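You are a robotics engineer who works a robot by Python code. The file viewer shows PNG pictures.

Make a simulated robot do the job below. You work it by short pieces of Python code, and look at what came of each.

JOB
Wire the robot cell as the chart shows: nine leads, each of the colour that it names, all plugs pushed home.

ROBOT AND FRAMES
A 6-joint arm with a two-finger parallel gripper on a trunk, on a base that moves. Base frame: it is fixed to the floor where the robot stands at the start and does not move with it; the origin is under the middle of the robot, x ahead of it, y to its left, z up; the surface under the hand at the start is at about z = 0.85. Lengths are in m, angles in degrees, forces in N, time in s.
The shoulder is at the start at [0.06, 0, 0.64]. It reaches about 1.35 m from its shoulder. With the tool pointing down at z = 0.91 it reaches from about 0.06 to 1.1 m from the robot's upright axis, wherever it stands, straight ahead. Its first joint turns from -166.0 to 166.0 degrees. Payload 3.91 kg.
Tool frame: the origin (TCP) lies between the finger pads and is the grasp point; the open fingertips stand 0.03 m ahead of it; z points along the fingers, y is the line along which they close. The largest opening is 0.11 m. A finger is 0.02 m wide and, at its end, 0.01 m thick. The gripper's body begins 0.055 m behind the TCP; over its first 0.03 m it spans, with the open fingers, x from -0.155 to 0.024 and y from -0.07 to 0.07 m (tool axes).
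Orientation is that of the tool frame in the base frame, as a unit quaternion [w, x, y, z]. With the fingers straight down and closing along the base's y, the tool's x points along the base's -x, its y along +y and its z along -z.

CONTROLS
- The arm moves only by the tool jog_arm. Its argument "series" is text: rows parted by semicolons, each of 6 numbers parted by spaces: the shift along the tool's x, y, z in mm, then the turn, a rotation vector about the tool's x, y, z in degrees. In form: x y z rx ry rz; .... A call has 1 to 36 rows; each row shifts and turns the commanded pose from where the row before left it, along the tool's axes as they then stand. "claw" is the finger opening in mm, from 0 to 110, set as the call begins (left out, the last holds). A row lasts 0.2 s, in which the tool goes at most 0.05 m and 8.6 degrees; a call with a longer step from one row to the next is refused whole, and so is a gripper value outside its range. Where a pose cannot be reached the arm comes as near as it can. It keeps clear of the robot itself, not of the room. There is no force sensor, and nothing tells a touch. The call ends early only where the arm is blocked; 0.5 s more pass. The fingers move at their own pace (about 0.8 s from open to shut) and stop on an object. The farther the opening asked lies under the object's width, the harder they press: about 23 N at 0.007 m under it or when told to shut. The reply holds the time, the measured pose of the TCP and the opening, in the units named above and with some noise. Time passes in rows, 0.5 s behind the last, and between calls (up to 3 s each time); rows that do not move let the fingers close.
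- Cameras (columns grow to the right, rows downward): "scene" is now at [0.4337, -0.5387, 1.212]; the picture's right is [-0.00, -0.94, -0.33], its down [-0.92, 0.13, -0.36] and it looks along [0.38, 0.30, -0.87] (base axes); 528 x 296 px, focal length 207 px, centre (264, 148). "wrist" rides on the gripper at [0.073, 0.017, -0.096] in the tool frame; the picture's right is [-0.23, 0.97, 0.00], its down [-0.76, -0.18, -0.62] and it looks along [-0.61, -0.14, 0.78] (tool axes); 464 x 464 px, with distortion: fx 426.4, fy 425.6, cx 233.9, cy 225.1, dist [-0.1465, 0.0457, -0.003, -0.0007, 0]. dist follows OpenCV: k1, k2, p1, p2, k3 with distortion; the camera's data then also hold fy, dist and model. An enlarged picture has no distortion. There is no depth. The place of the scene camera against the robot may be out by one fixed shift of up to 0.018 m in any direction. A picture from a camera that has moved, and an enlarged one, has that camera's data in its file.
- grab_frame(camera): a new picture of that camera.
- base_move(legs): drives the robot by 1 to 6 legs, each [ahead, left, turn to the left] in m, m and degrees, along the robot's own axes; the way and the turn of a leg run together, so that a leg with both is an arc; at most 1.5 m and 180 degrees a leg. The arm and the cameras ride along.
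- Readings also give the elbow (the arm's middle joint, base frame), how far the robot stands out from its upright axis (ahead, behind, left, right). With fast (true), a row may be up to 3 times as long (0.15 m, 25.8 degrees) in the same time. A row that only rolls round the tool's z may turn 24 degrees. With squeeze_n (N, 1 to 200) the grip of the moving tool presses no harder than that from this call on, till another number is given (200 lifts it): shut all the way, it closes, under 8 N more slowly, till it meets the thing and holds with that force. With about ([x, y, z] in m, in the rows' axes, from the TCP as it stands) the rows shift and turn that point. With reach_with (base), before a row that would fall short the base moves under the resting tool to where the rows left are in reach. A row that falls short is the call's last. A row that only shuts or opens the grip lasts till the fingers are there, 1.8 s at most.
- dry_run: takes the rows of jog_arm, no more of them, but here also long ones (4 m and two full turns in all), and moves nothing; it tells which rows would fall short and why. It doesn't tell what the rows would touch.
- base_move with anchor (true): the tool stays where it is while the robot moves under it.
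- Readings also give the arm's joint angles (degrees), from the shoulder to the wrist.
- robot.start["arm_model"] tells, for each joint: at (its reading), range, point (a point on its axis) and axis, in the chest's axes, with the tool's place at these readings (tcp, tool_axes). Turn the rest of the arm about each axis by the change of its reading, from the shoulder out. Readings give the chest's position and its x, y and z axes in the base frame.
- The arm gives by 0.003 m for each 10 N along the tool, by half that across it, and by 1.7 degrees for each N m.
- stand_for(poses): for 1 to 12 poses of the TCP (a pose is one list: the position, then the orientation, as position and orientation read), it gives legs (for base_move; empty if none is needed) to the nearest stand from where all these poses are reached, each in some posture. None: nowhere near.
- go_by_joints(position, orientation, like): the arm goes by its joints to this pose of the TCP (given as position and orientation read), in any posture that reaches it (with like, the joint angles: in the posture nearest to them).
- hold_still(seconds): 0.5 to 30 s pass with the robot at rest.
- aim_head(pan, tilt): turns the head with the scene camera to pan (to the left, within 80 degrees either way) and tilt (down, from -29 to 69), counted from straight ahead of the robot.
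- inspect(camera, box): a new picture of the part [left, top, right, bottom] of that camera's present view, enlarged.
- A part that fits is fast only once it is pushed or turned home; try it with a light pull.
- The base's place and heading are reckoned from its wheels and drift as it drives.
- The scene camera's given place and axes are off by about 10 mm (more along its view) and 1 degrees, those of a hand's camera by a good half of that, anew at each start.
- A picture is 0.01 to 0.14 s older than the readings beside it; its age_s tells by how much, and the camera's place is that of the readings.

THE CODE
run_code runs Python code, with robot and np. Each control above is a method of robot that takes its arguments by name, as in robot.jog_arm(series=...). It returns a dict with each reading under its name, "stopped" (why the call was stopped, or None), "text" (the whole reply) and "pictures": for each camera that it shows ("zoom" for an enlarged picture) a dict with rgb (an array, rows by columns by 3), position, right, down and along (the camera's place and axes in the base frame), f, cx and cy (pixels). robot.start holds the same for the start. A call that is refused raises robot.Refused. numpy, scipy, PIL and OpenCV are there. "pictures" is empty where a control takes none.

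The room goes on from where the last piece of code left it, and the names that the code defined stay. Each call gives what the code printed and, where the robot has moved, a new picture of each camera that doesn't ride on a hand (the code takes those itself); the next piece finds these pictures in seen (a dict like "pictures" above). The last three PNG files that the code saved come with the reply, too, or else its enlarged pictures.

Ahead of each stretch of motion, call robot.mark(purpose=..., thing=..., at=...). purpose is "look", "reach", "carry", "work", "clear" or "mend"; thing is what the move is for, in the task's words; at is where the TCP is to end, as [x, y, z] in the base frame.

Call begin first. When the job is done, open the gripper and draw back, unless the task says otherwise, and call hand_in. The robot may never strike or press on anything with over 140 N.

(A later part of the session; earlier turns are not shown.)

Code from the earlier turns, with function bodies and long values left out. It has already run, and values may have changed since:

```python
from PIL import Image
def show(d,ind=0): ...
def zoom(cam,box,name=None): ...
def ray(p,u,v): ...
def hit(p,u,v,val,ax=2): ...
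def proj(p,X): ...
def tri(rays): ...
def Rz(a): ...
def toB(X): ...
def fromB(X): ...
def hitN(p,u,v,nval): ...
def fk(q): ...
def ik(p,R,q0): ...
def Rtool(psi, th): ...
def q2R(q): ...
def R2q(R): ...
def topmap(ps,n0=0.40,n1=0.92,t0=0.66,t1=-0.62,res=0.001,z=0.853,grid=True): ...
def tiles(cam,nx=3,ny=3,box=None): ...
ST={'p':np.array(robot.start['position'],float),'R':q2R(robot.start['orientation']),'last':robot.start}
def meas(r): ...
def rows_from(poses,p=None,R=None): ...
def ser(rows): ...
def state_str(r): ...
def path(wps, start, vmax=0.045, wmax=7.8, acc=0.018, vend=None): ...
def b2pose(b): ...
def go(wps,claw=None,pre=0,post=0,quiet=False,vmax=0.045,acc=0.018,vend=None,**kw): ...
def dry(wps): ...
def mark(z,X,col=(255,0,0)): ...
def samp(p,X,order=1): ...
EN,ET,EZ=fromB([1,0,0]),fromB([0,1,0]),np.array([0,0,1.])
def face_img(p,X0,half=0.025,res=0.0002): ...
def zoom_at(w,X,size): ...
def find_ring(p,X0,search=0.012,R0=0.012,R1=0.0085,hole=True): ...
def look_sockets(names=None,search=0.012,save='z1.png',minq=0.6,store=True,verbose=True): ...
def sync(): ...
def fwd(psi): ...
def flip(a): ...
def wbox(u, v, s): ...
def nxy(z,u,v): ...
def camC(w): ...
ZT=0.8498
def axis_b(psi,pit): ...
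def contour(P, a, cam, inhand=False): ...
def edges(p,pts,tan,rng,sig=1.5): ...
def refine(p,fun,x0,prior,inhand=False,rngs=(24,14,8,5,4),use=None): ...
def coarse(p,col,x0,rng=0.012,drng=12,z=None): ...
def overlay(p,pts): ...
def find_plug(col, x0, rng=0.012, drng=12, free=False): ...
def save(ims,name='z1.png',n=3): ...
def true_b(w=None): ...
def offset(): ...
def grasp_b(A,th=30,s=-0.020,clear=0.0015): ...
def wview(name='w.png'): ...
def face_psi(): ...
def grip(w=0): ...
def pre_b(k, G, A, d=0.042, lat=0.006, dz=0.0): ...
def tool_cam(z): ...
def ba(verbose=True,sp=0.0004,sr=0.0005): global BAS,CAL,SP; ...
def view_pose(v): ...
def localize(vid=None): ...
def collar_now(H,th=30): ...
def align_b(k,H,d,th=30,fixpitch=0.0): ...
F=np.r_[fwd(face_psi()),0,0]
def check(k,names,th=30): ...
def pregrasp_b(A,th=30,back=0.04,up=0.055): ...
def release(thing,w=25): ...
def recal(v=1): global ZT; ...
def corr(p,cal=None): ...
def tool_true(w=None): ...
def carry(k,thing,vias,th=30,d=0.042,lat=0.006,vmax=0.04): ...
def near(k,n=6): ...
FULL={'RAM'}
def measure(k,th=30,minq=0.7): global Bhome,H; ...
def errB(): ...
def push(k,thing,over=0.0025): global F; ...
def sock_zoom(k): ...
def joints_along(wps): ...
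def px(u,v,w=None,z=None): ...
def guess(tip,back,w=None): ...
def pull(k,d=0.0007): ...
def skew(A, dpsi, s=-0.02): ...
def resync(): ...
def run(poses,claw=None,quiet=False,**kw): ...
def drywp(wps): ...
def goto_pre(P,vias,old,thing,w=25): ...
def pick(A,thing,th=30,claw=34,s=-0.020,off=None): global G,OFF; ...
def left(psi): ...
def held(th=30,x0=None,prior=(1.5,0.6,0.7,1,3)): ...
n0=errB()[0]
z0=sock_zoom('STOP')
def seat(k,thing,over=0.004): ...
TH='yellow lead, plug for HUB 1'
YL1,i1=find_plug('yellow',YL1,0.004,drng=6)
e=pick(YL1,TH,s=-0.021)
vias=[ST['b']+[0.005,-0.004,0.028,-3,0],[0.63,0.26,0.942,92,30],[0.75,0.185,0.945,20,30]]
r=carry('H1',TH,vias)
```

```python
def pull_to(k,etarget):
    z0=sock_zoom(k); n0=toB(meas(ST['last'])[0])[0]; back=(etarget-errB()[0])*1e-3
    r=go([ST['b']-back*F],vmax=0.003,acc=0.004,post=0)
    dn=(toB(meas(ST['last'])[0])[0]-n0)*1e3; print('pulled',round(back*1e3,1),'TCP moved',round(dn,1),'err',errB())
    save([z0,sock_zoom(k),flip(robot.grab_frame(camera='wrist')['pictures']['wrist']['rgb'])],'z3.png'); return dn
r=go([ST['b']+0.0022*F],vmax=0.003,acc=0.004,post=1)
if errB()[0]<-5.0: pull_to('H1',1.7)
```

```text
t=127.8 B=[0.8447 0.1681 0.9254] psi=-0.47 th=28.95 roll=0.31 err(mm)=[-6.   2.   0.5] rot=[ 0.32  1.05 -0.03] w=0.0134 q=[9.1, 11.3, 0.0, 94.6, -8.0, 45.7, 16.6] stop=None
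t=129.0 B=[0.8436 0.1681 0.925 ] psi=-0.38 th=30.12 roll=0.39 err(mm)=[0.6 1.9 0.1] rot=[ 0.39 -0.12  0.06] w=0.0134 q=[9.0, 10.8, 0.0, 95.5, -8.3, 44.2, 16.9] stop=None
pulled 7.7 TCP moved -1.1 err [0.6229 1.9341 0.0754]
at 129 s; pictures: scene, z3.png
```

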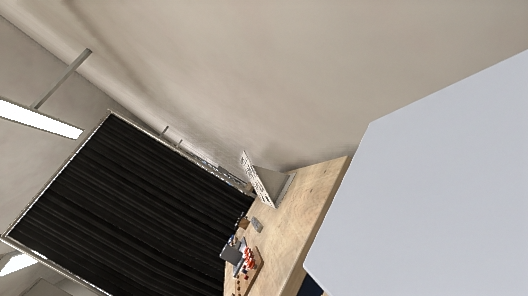

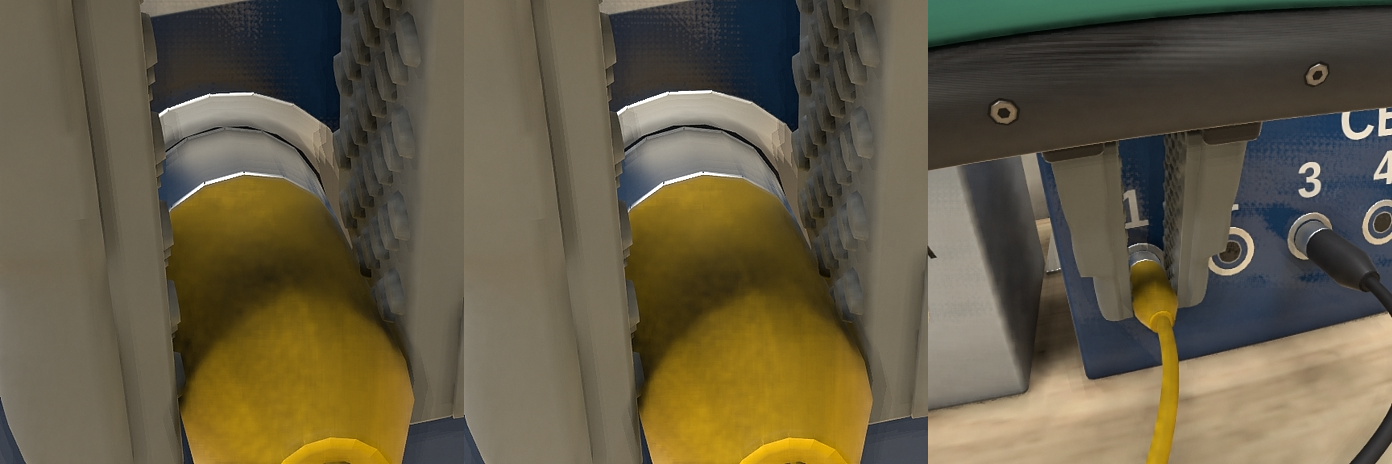

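```python
FULL.add('H1'); OFF0=np.array([-0.002,0.002,0.0005,0,0])
TH='green lead, plug for ROBOT DATA'
w=goto_pre(np.array([0.70,-0.06,0.99,-72,30]),[[0.76,0.09,0.98,-28,30]],'yellow lead, plug in HUB 1',TH)
TW=[corr(t) for t in tiles('wrist',3,3,[0,0,464,330])]
topmap(TW,n0=0.46,n1=0.90,t0=0.0,t1=-0.56,res=0.0005,z=ZT+0.003).save('map.png')
```

```text
rows 13 qmin [  9.   2.   0.  94. -30.  45.  17.] qmax [ 20.  11.   0. 100.  -9.  72.  81.] max step [2. 3. 0. 2. 4. 3. 9.]
every row is in reach
t=133.5 B=[ 0.6975 -0.0602  0.9894] psi=-72.32 th=29.60 roll=0.12 err(mm)=[-4.5  1.8 -0.1] rot=[ 0.42  0.   -0.32] w=0.0245 q=[19.7, 1.5, 0.0, 99.8, -29.9, 71.8, 81.5] stop=None
at 134 s; pictures: scene, w.png, map.png
```

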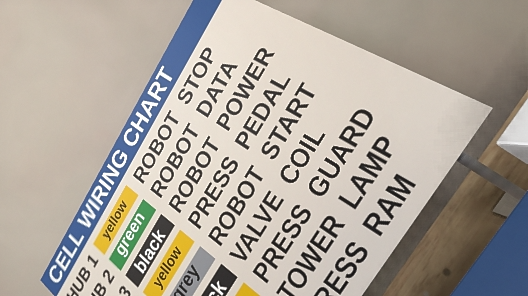

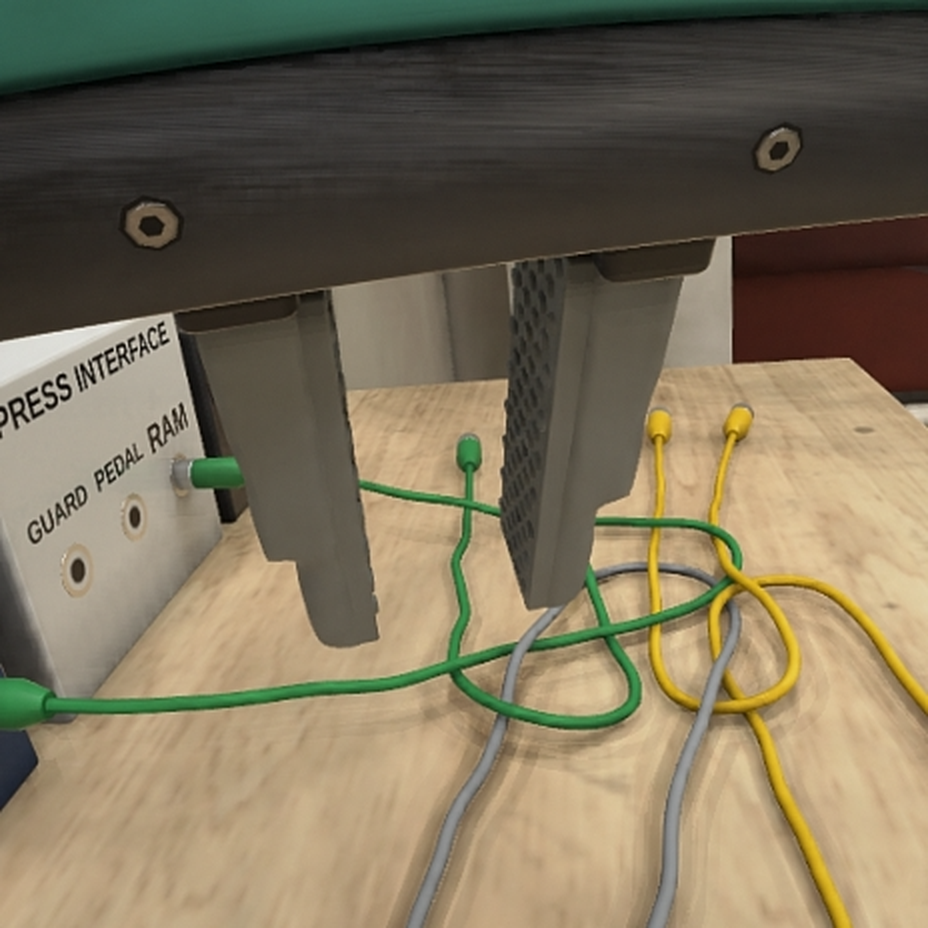

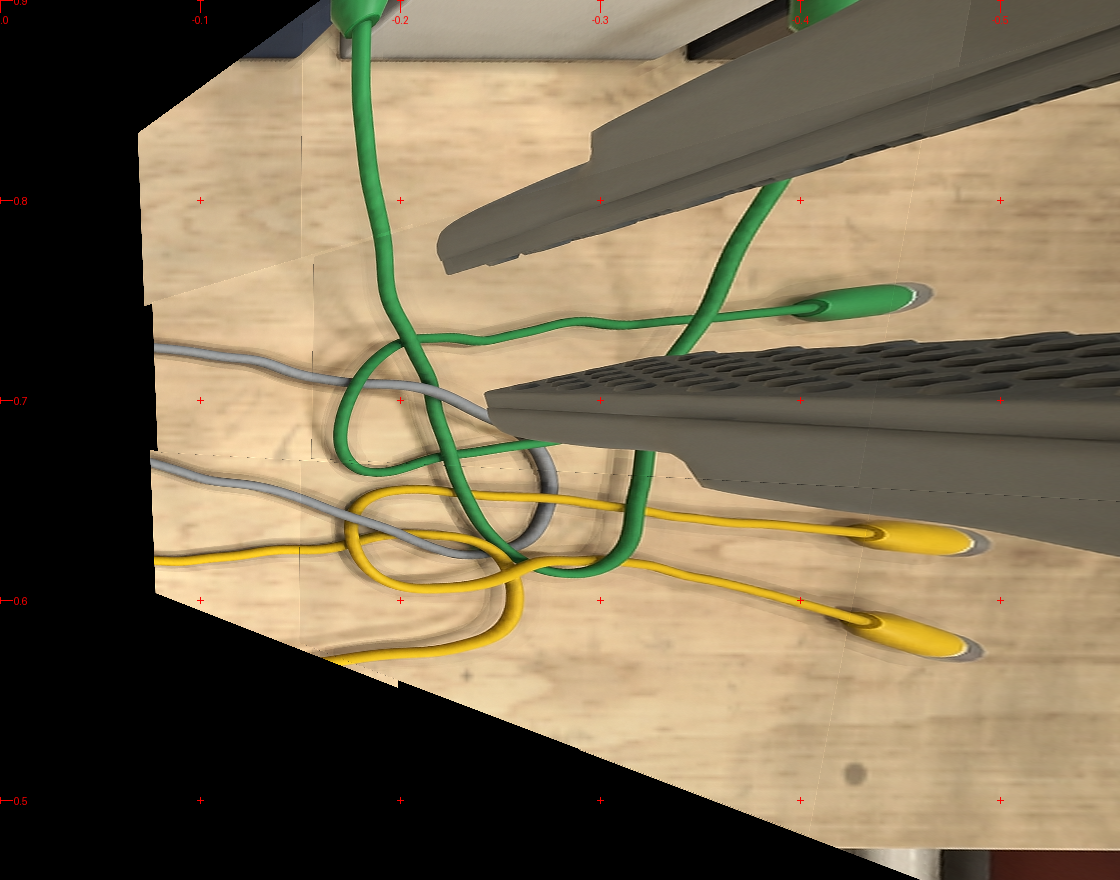

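```python
P=pregrasp_b([0.705,-0.455,-78],back=0.045,up=0.06)
wp=[[0.695,-0.26,0.975,-75,30],P-OFF0]; print(drywp(wp))
robot.mark(purpose='reach',thing=TH,at=list(fromB(P[:3])))
r=go(wp,vmax=0.045,acc=0.016,vend=0.01,post=1)
w=wview()
```

```text
every row is in reach
t=136.2 B=[ 0.6876 -0.3813  0.9417] psi=-78.14 th=29.63 roll=-0.27 err(mm)=[-3.8  2.6 -1.2] rot=[ 0.3   0.34 -0.14] w=0.0245 q=[47.5, 9.0, 0.0, 95.9, -27.2, 58.7, 62.6] stop=None
at 136 s; pictures: scene, w.png
```

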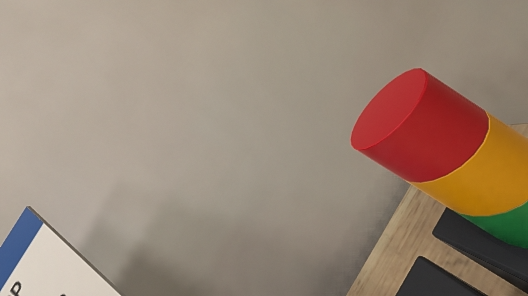

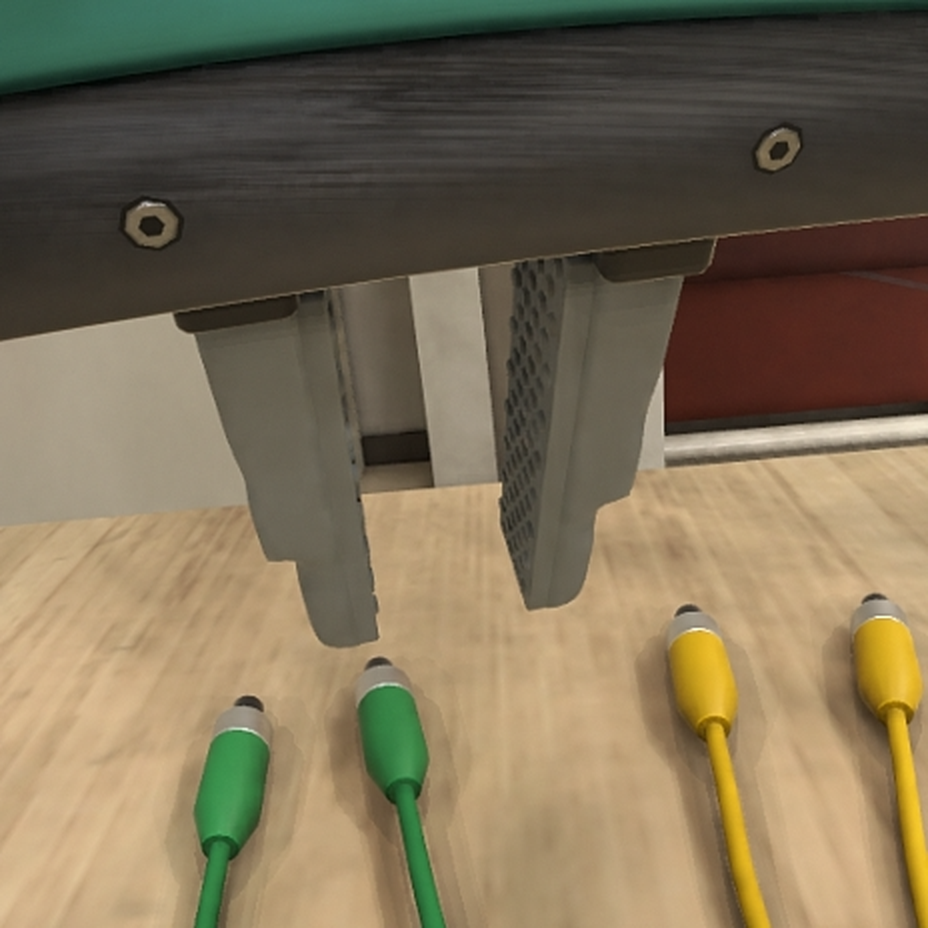

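```python
B2=guess((377,660),(405,790)); B2,i1=find_plug('green',B2,0.004,drng=6)
B1=guess((250,698),(221,848)); B1,i2=find_plug('green',B1,0.004,drng=6)
YR1=guess((687,607),(714,727)); YR1,i3=find_plug('yellow',YR1,0.004,drng=6)
YR2=guess((874,597),(897,712)); YR2,i4=find_plug('yellow',YR2,0.004,drng=6)
save([i1,i2,i3,i4],n=2)
print('B1 rel',Rz(-B2[2])@np.r_[B1[:2]-B2[:2],0])
S=seen['scene']; print('tower top',tri([ray(S,388,109),(fromB([0.915,-0.467,0]),EZ)]),toB(tri([ray(S,388,109),(fromB([0.915,-0.467,0]),EZ)])[0]))
e=pick(B2,TH,claw=26,s=-0.021)
w=wview()
```

```text
guess [ 0.7142 -0.4454] -77.3 len 0.0537
green collar [ 714.47 -445.93  -77.64    0.      0.  ] coarse 0.99 fit 0.92 {0: 0.3, 1: 0.0, 2: 0.2, 3: 0.6, 4: 0.4, 5: 0.5, 6: 1.9}
guess [ 0.7485 -0.4312] -83.1 len 0.0537
green collar [ 748.49 -432.    -83.45    0.      0.  ] coarse 0.99 fit 0.91 {0: 0.5, 1: 0.0, 2: 0.2, 3: 0.5, 4: 0.5, 5: 0.5, 6: 2.0}
guess [ 0.6304 -0.459 ] -95.9 len 0.0538
yellow collar [ 630.68 -458.91  -95.84    0.      0.  ] coarse 0.99 fit 0.77 {0: 0.6, 1: 0.5, 2: 0.5, 3: 0.5, 4: 0.5, 5: 1.0, 6: 2.5}
guess [ 0.5797 -0.456 ] -107.5 len 0.053
yellow collar [ 580.01 -455.63 -107.82    0.      0.  ] coarse 0.99 fit 0.8 {0: 0.5, 1: 0.5, 2: 0.4, 3: 0.5, 4: 0.7, 5: 0.6, 6: 3.0}
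B1 rel [-0.0063  0.0362  0.    ]
tower top (array([ 0.6859, -0.7647,  1.0504]), [np.float64(0.0012405956303802512), np.float64(0.001240595630380188)]) [ 0.9144 -0.4681  1.0504]
off [-0.0042  0.0023 -0.0006 -0.1702 -0.193 ] true-goal [-0.57 -0.34 -1.68 -0.1  -0.38] None
at 138 s; pictures: scene, z1.png, w.png
```

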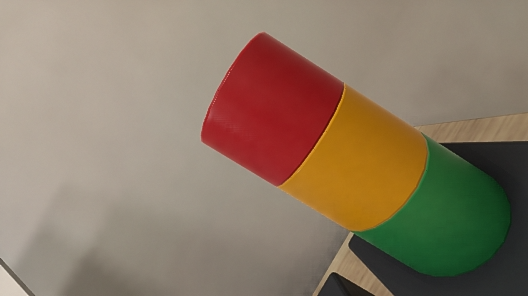

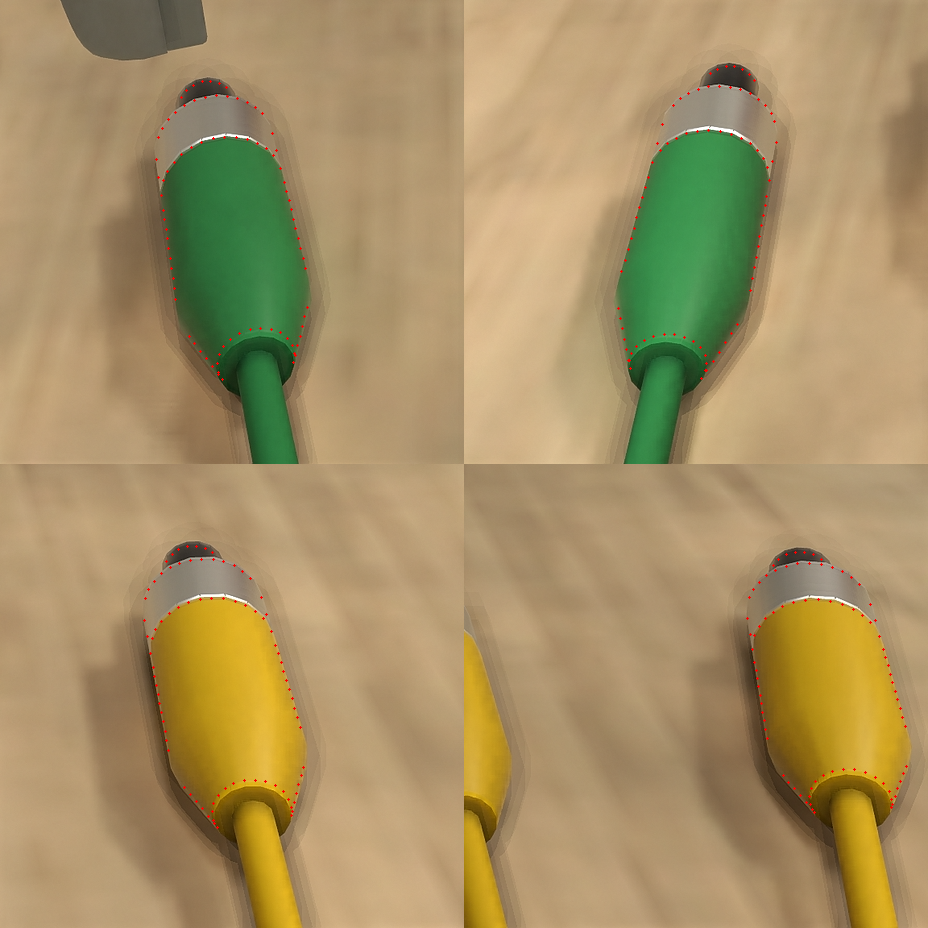

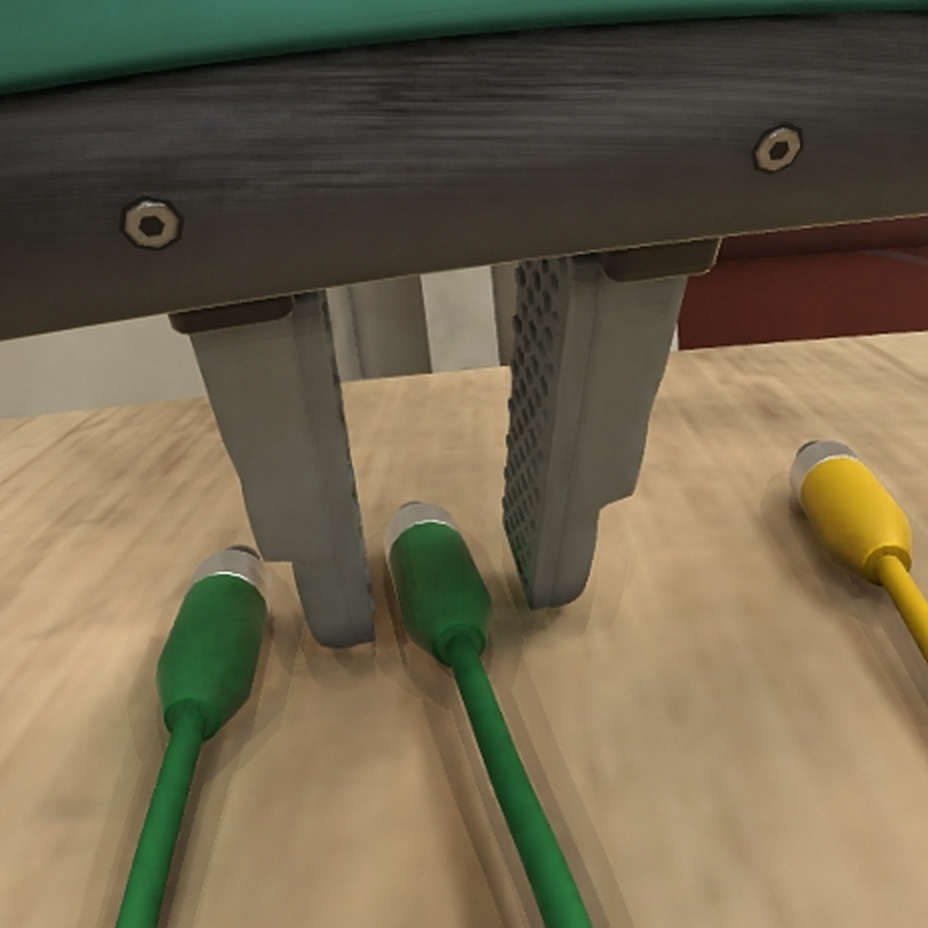

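```python
r=grip(0)
assert 0.0125<r['grip_width']<0.0148
wp=[[0.705,-0.435,0.95,-77,30],[0.695,-0.41,1.10,-74,30],[0.688,-0.28,1.21,-68,30],[0.69,-0.10,1.21,-58,30]]
t=drywp(wp); print(t); assert 'every row' in t
robot.mark(purpose='carry',thing=TH,at=list(fromB(wp[-1][:3])))
r=go(wp,vmax=0.035,acc=0.012,vend=0.01)
robot.mark(purpose='look',thing='green lead, its trailing cable',at=list(fromB(wp[-1][:3])))
r=robot.aim_head(pan=0,tilt=8); ST['last']=r; print(r['head pan, tilt'],r['stopped'])
S=robot.grab_frame(camera='scene')['pictures']['scene']
Image.fromarray(S['rgb']).resize((1584,888),Image.LANCZOS).save('s.png')
w=wview()
```

```text
t=138.8 B=[ 0.7075 -0.4148  0.8816] psi=-77.64 th=30.03 roll=-0.29 err(mm)=[-4.5  3.4 -2.4] rot=[ 0.1   0.32 -0.17] w=0.0138 q=[49.2, 13.2, 0.0, 96.9, -28.7, 53.1, 63.6] stop=None
every row is in reach
t=143.3 B=[ 0.6874 -0.099   1.2086] psi=-58.27 th=30.04 roll=-0.11 err(mm)=[-2.6  1.  -1.4] rot=[-0.09  0.07 -0.27] w=0.0138 q=[24.3, 0.3, 0.0, 78.0, -24.3, 84.0, 53.7] stop=None
[0.0, 8.0] None
at 146 s; pictures: scene, s.png, w.png
```

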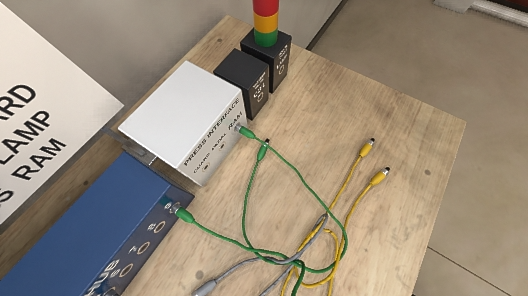

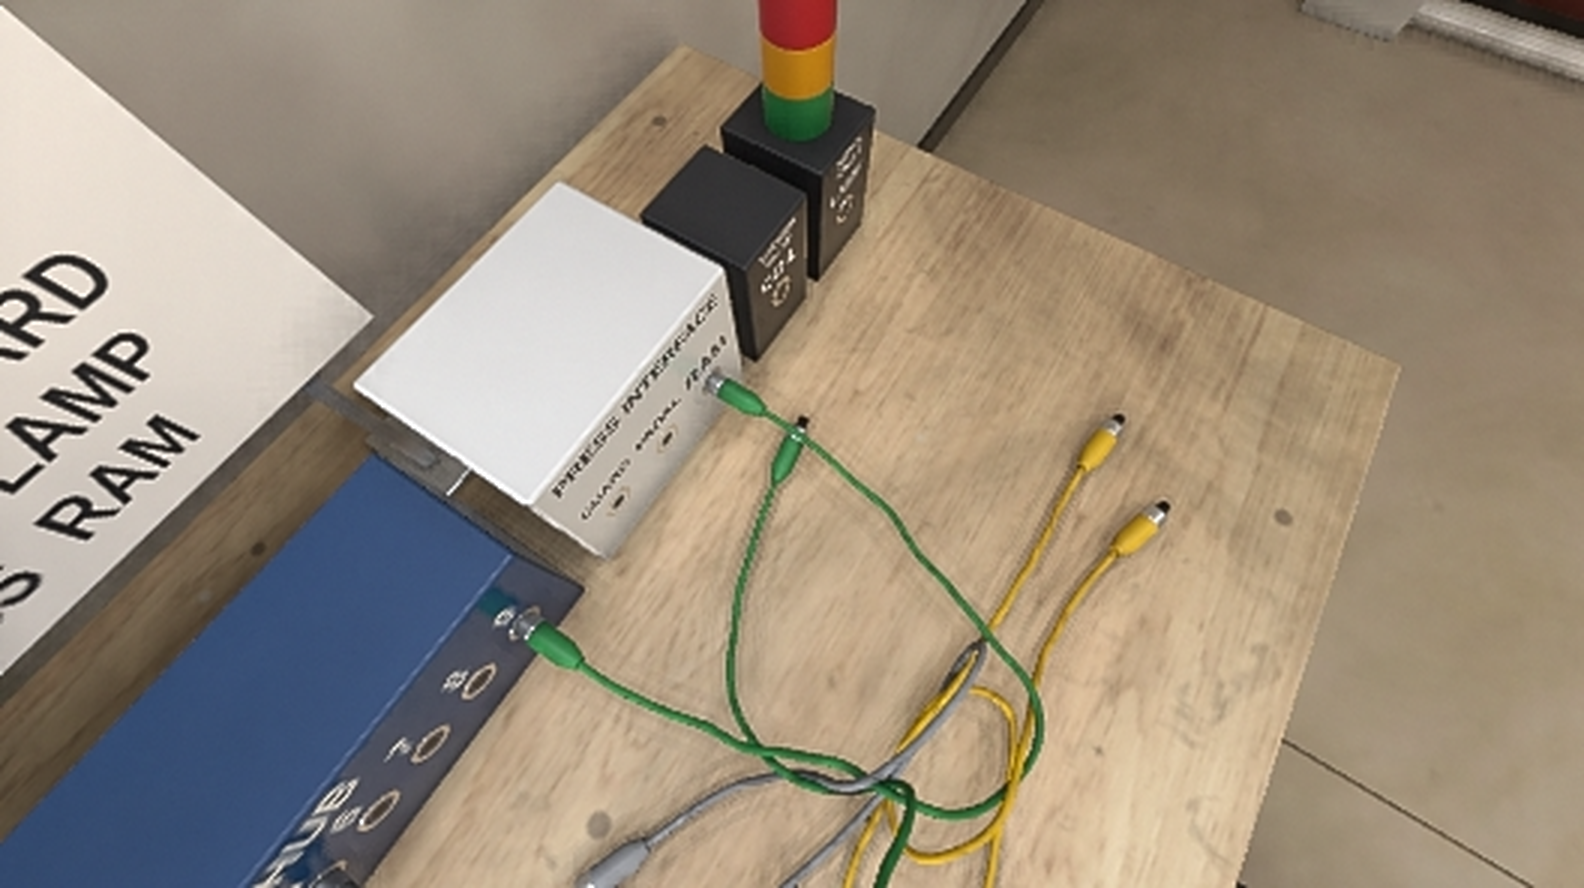

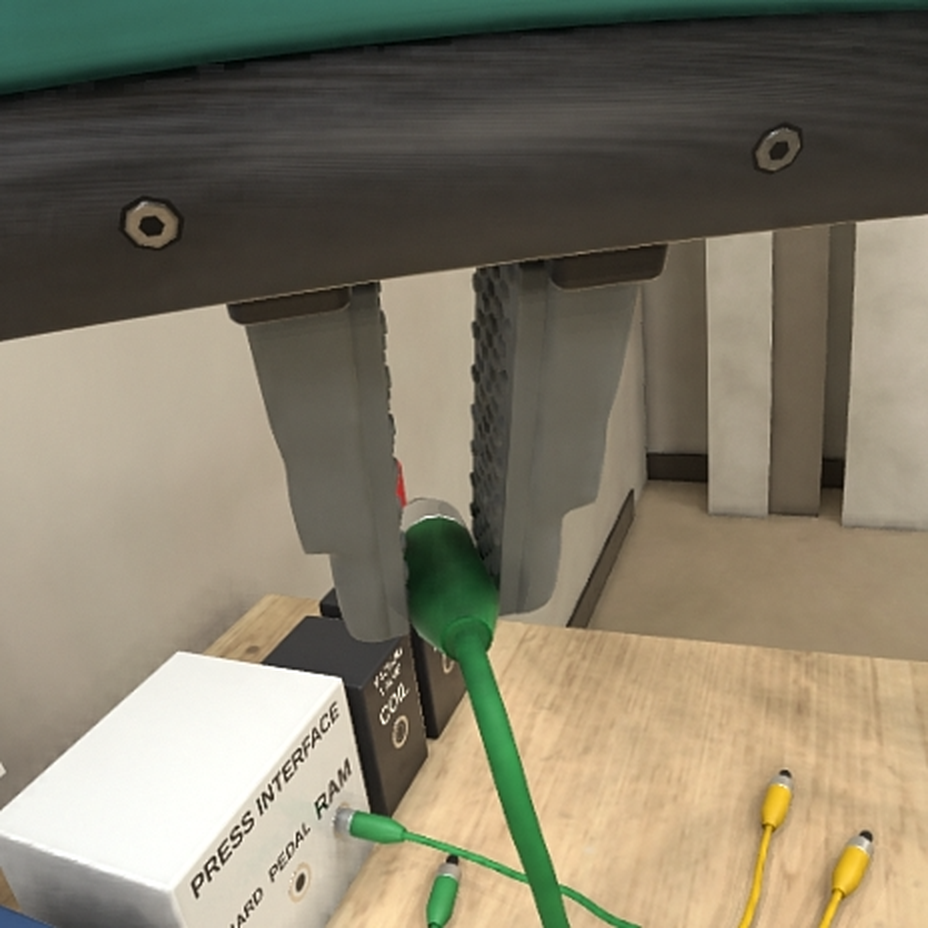

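```python
z=zoom('scene',[228,226,353,296]); Image.fromarray(z['rgb']).resize((1584,888),Image.LANCZOS).save('z1.png')
z=zoom('scene',[240,196,418,296]); Image.fromarray(z['rgb']).resize((1584,888),Image.LANCZOS).save('z2.png')
```

```text
at 146 s; pictures: z1.png, z2.png
```

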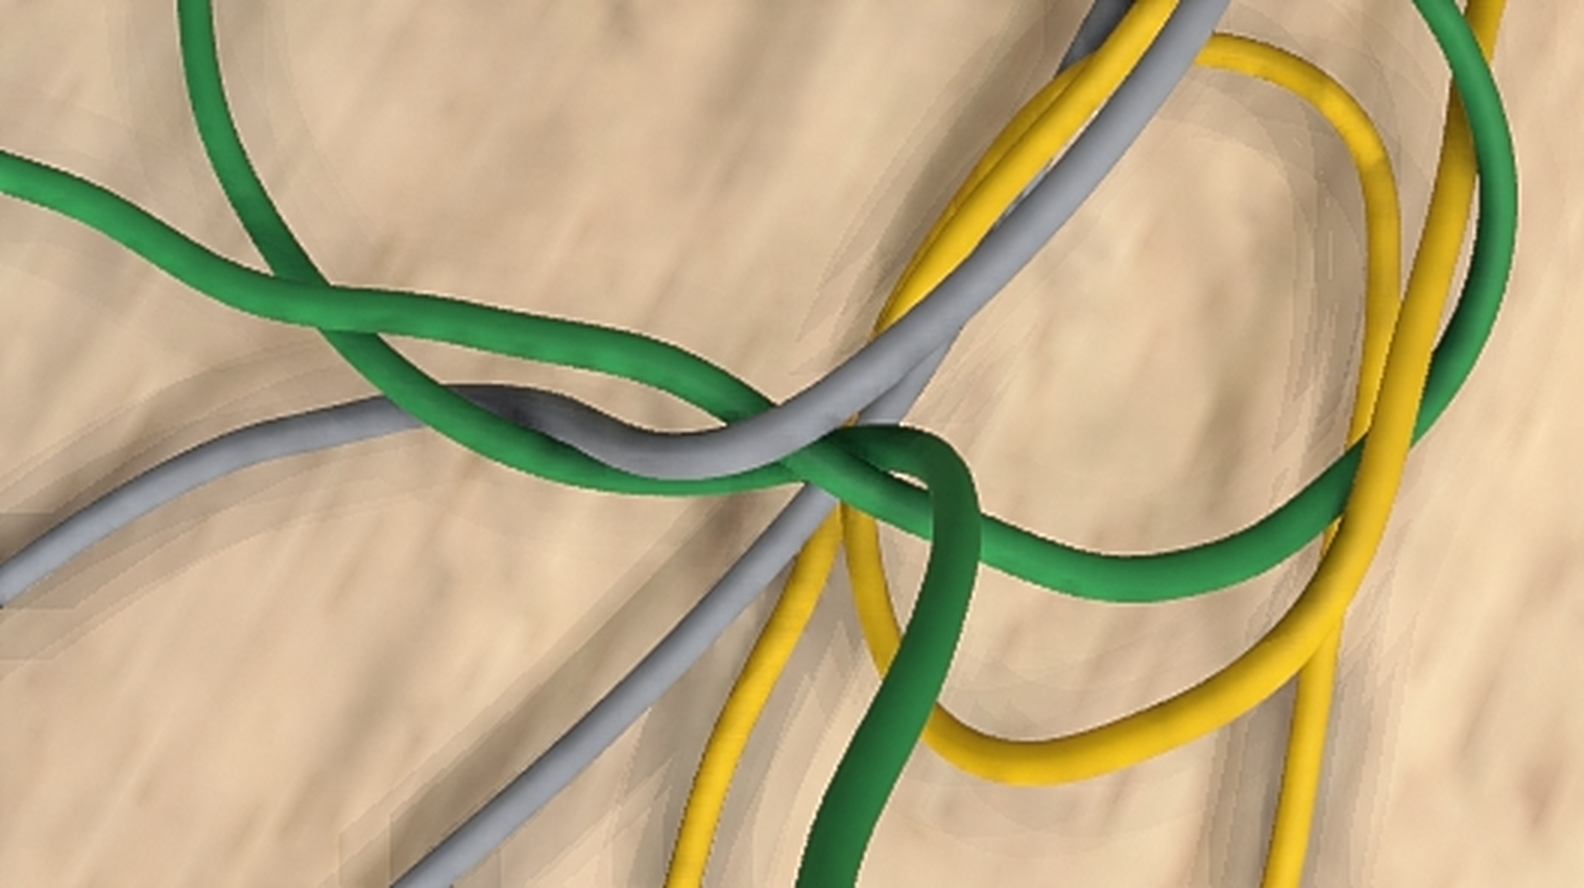

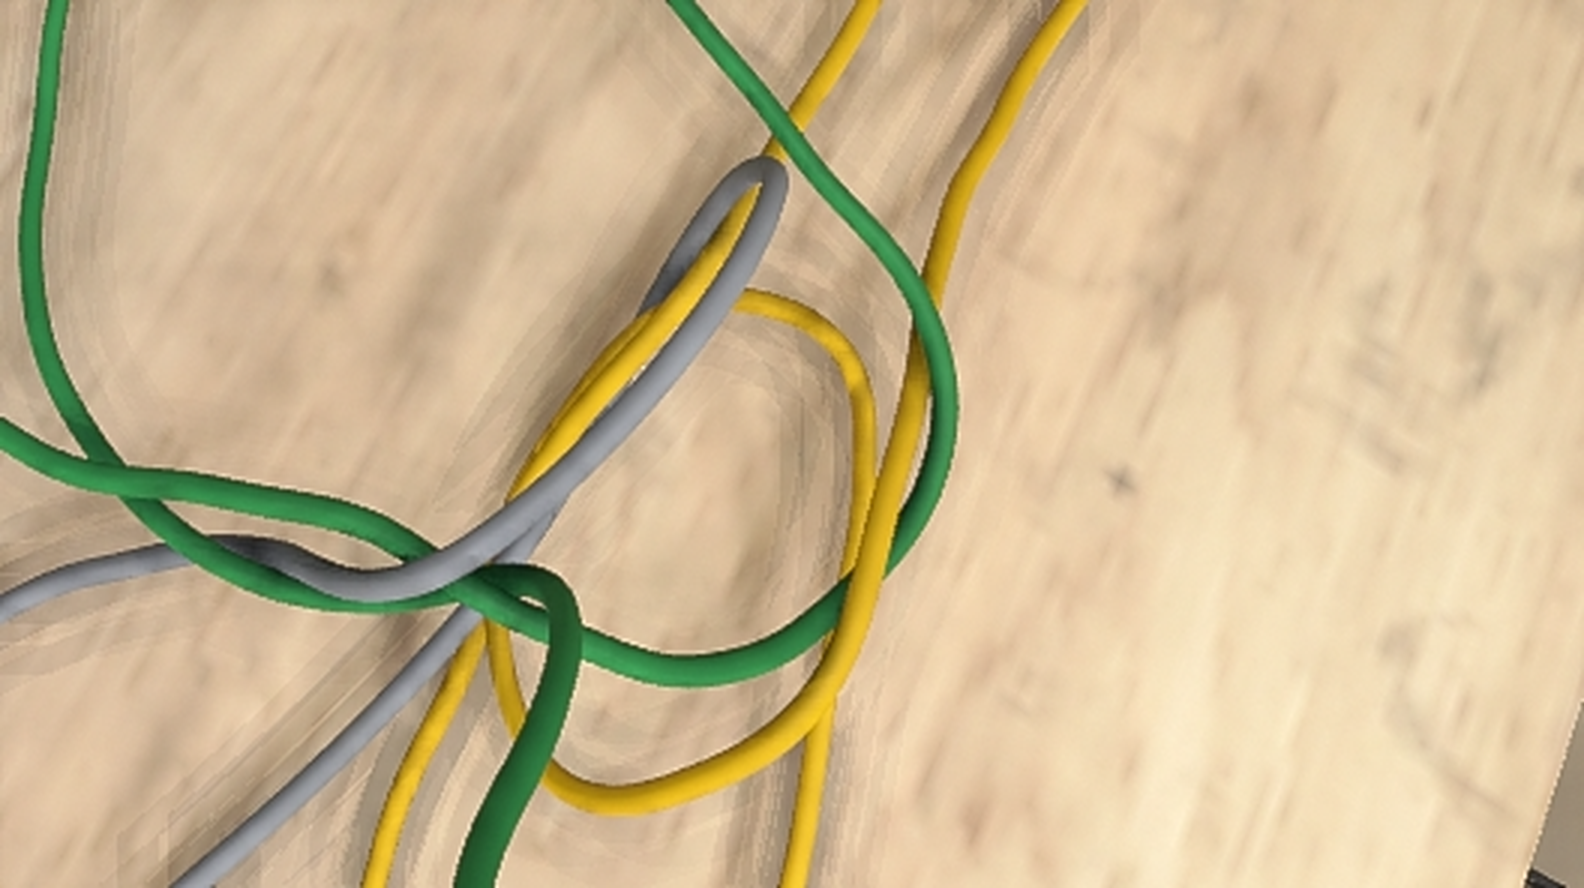

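```python
def sview(name='s.png'):
    S=robot.grab_frame(camera='scene')['pictures']['scene']
    Image.fromarray(S['rgb']).resize((1584,888),Image.LANCZOS).save(name); return S
def szoom(X,wd=176,name='z1.png'):
    S=robot.grab_frame(camera='scene')['pictures']['scene']; u,v=proj(S,fromB(X))[0]; h=wd*296/528
    u=np.clip(u,wd/2,528-wd/2); v=np.clip(v,h/2,296-h/2)
    z=zoom('scene',[int(u-wd/2),int(v-h/2),int(u+wd/2),int(v+h/2)]); Image.fromarray(z['rgb']).resize((1584,888),Image.LANCZOS).save(name); return z
wp=[[0.665,0.01,1.33,-62,30]]
t=drywp(wp); print(t); assert 'every row' in t
robot.mark(purpose='carry',thing=TH,at=list(fromB(wp[-1][:3])))
r=go(wp,vmax=0.018,acc=0.008,vend=0.008)
z=szoom([0.70,-0.2,0.9],200)
```

```text
every row is in reach
t=149.1 B=[0.6626 0.0098 1.3295] psi=-62.09 th=29.81 roll=0.09 err(mm)=[-2.4 -0.2 -0.5] rot=[ 0.21  0.01 -0.09] w=0.0138 q=[13.0, 4.1, 0.0, 59.8, -28.7, 103.1, 60.2] stop=None
at 149 s; pictures: scene, z1.png
```

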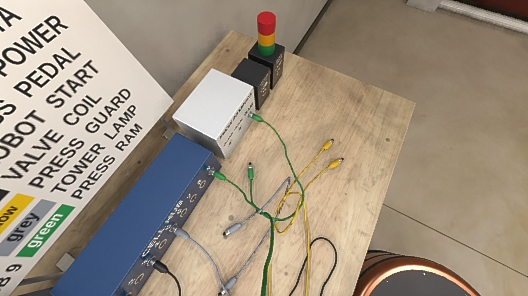

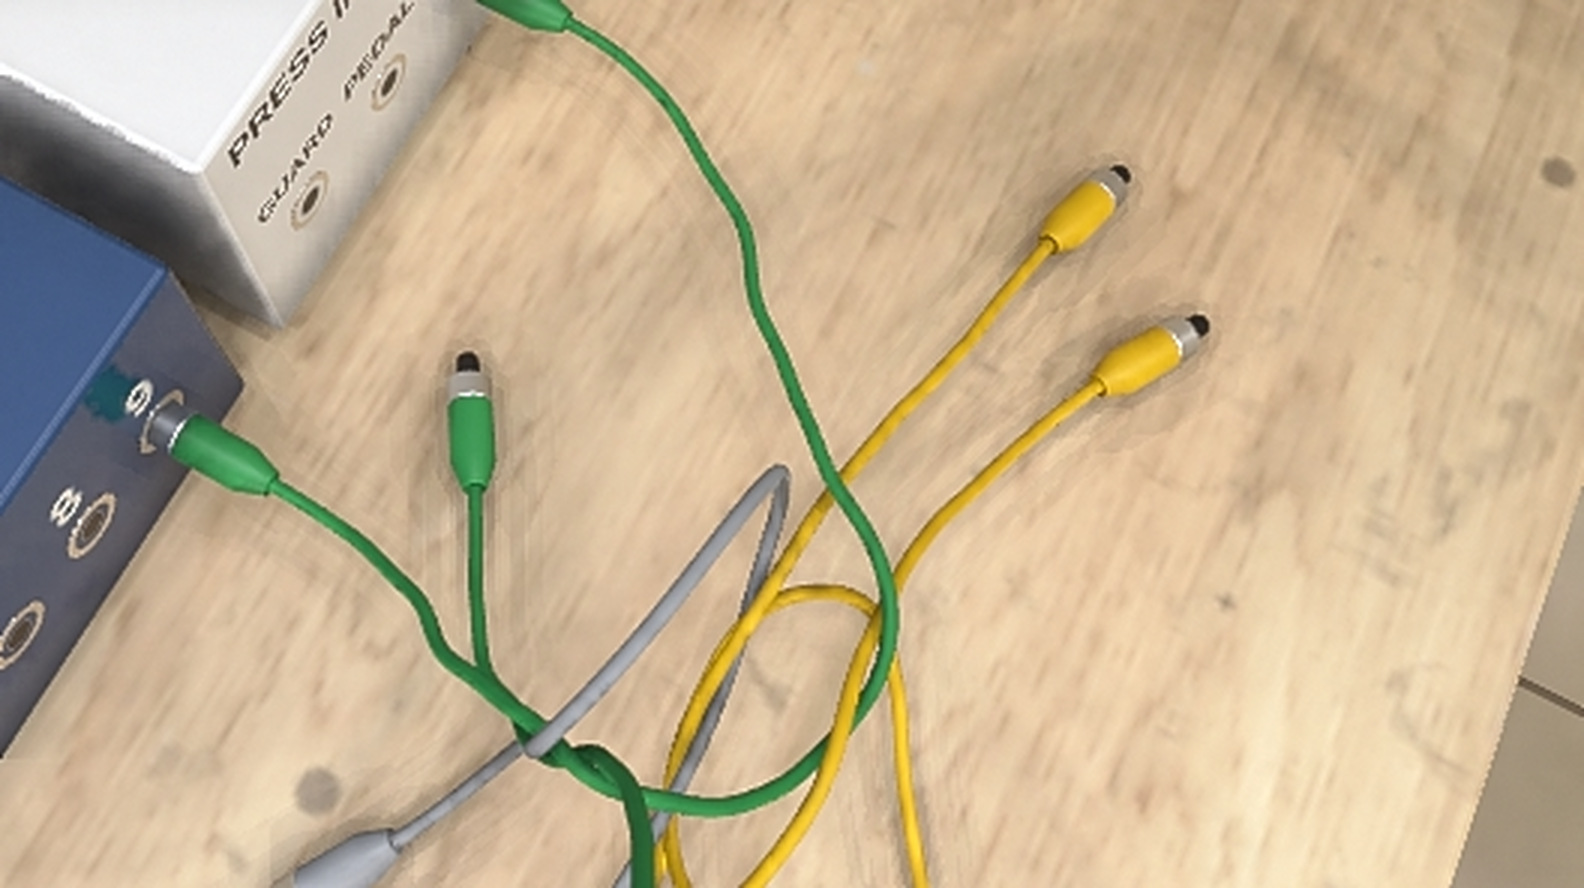

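```python
wp=[[0.67,0.135,1.395,-42,30]]; joints_along(wp)
t=drywp(wp); print(t); assert 'every row' in t
robot.mark(purpose='carry',thing=TH,at=list(fromB(wp[-1][:3])))
r=go(wp,vmax=0.018,acc=0.008,vend=0.008)
z=szoom([0.72,-0.15,0.93],150)
```

```text
rows 6 qmin [  2.   5.   0.  44. -29. 103.  48.] qmax [ 12.  10.   0.  59. -27. 108.  59.] max step [3. 2. 0. 4. 0. 1. 3.]
every row is in reach
t=151.9 B=[0.6677 0.1368 1.3953] psi=-42.23 th=29.84 roll=0.14 err(mm)=[-2.3  1.8  0.3] rot=[ 0.21  0.02 -0.23] w=0.0138 q=[2.2, 9.6, 0.0, 44.4, -27.2, 108.1, 48.5] stop=None
at 152 s; pictures: scene, z1.png
```

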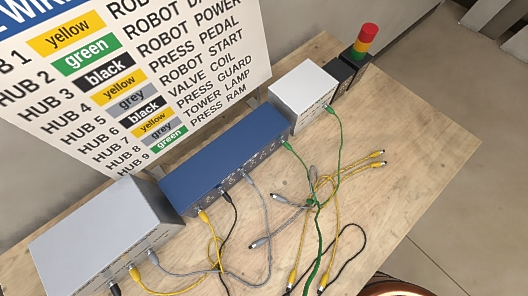

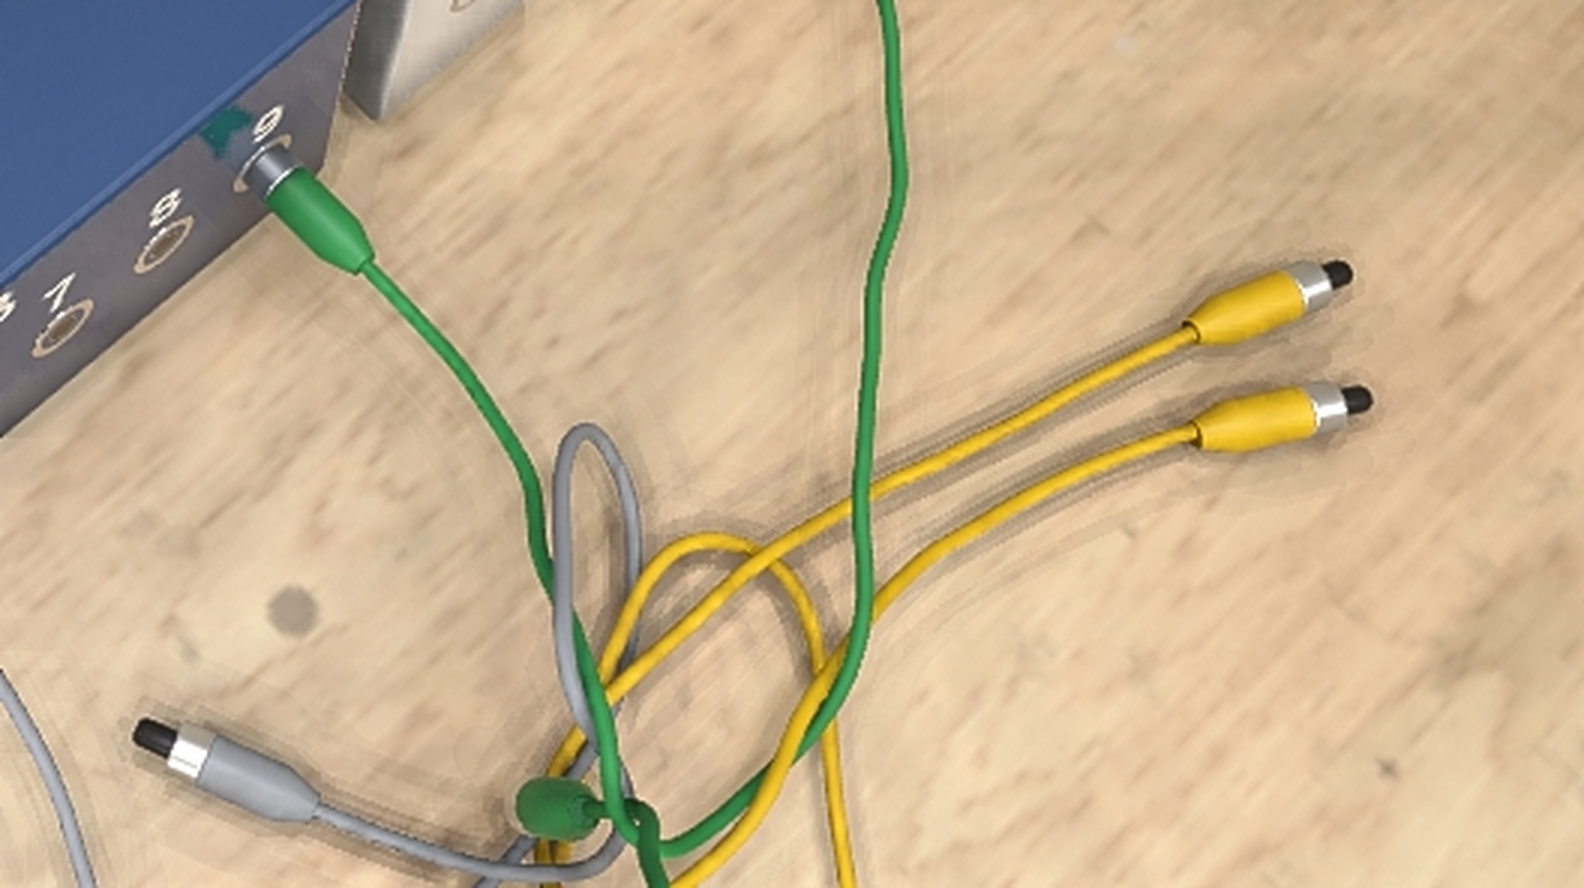

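```python
wp=[[0.665,0.15,1.49,-28,46]]; joints_along(wp)
t=drywp(wp); print(t); assert 'every row' in t
robot.mark(purpose='carry',thing=TH,at=list(fromB(wp[-1][:3])))
r=go(wp,vmax=0.016,acc=0.008,vend=0.008,post=2)
z=szoom([0.70,-0.05,0.9],200)
```

```text
rows 6 qmin [ -1.  10.   0.  33. -34. 100.  33.] qmax [  2.  12.   0.  43. -28. 108.  47.] max step [1. 0. 0. 3. 2. 2. 4.]
every row is in reach
t=155.5 B=[0.6647 0.1497 1.492 ] psi=-28.25 th=45.93 roll=0.08 err(mm)=[-0.3 -0.3  2. ] rot=[ 0.11  0.02 -0.25] w=0.0138 q=[-1.6, 11.5, 0.0, 32.7, -34.4, 100.3, 33.5] stop=None
at 156 s; pictures: scene, z1.png
```

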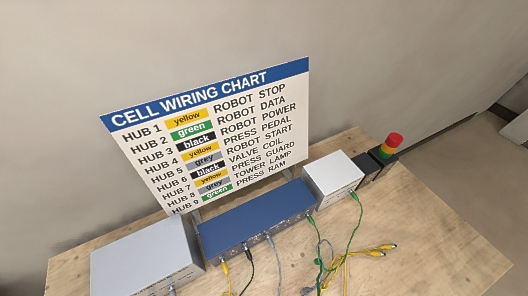

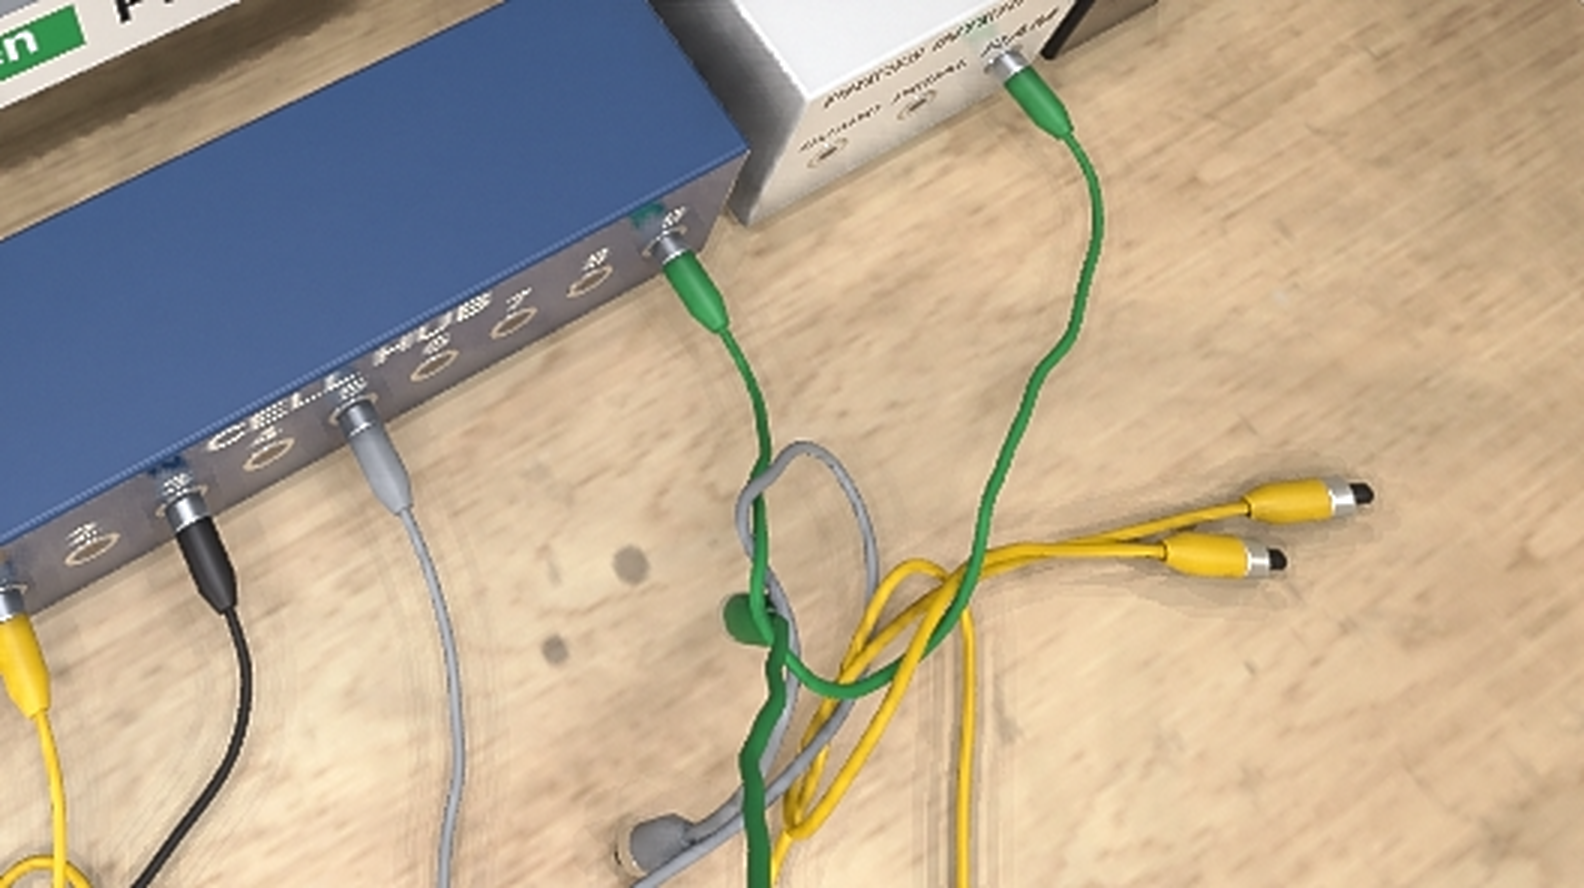

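```python
z=zoom('scene',[280,242,368,292]); Image.fromarray(z['rgb']).resize((1584,888),Image.LANCZOS).save('z1.png')
w=wview()
```

```text
at 156 s; pictures: z1.png, w.png
```

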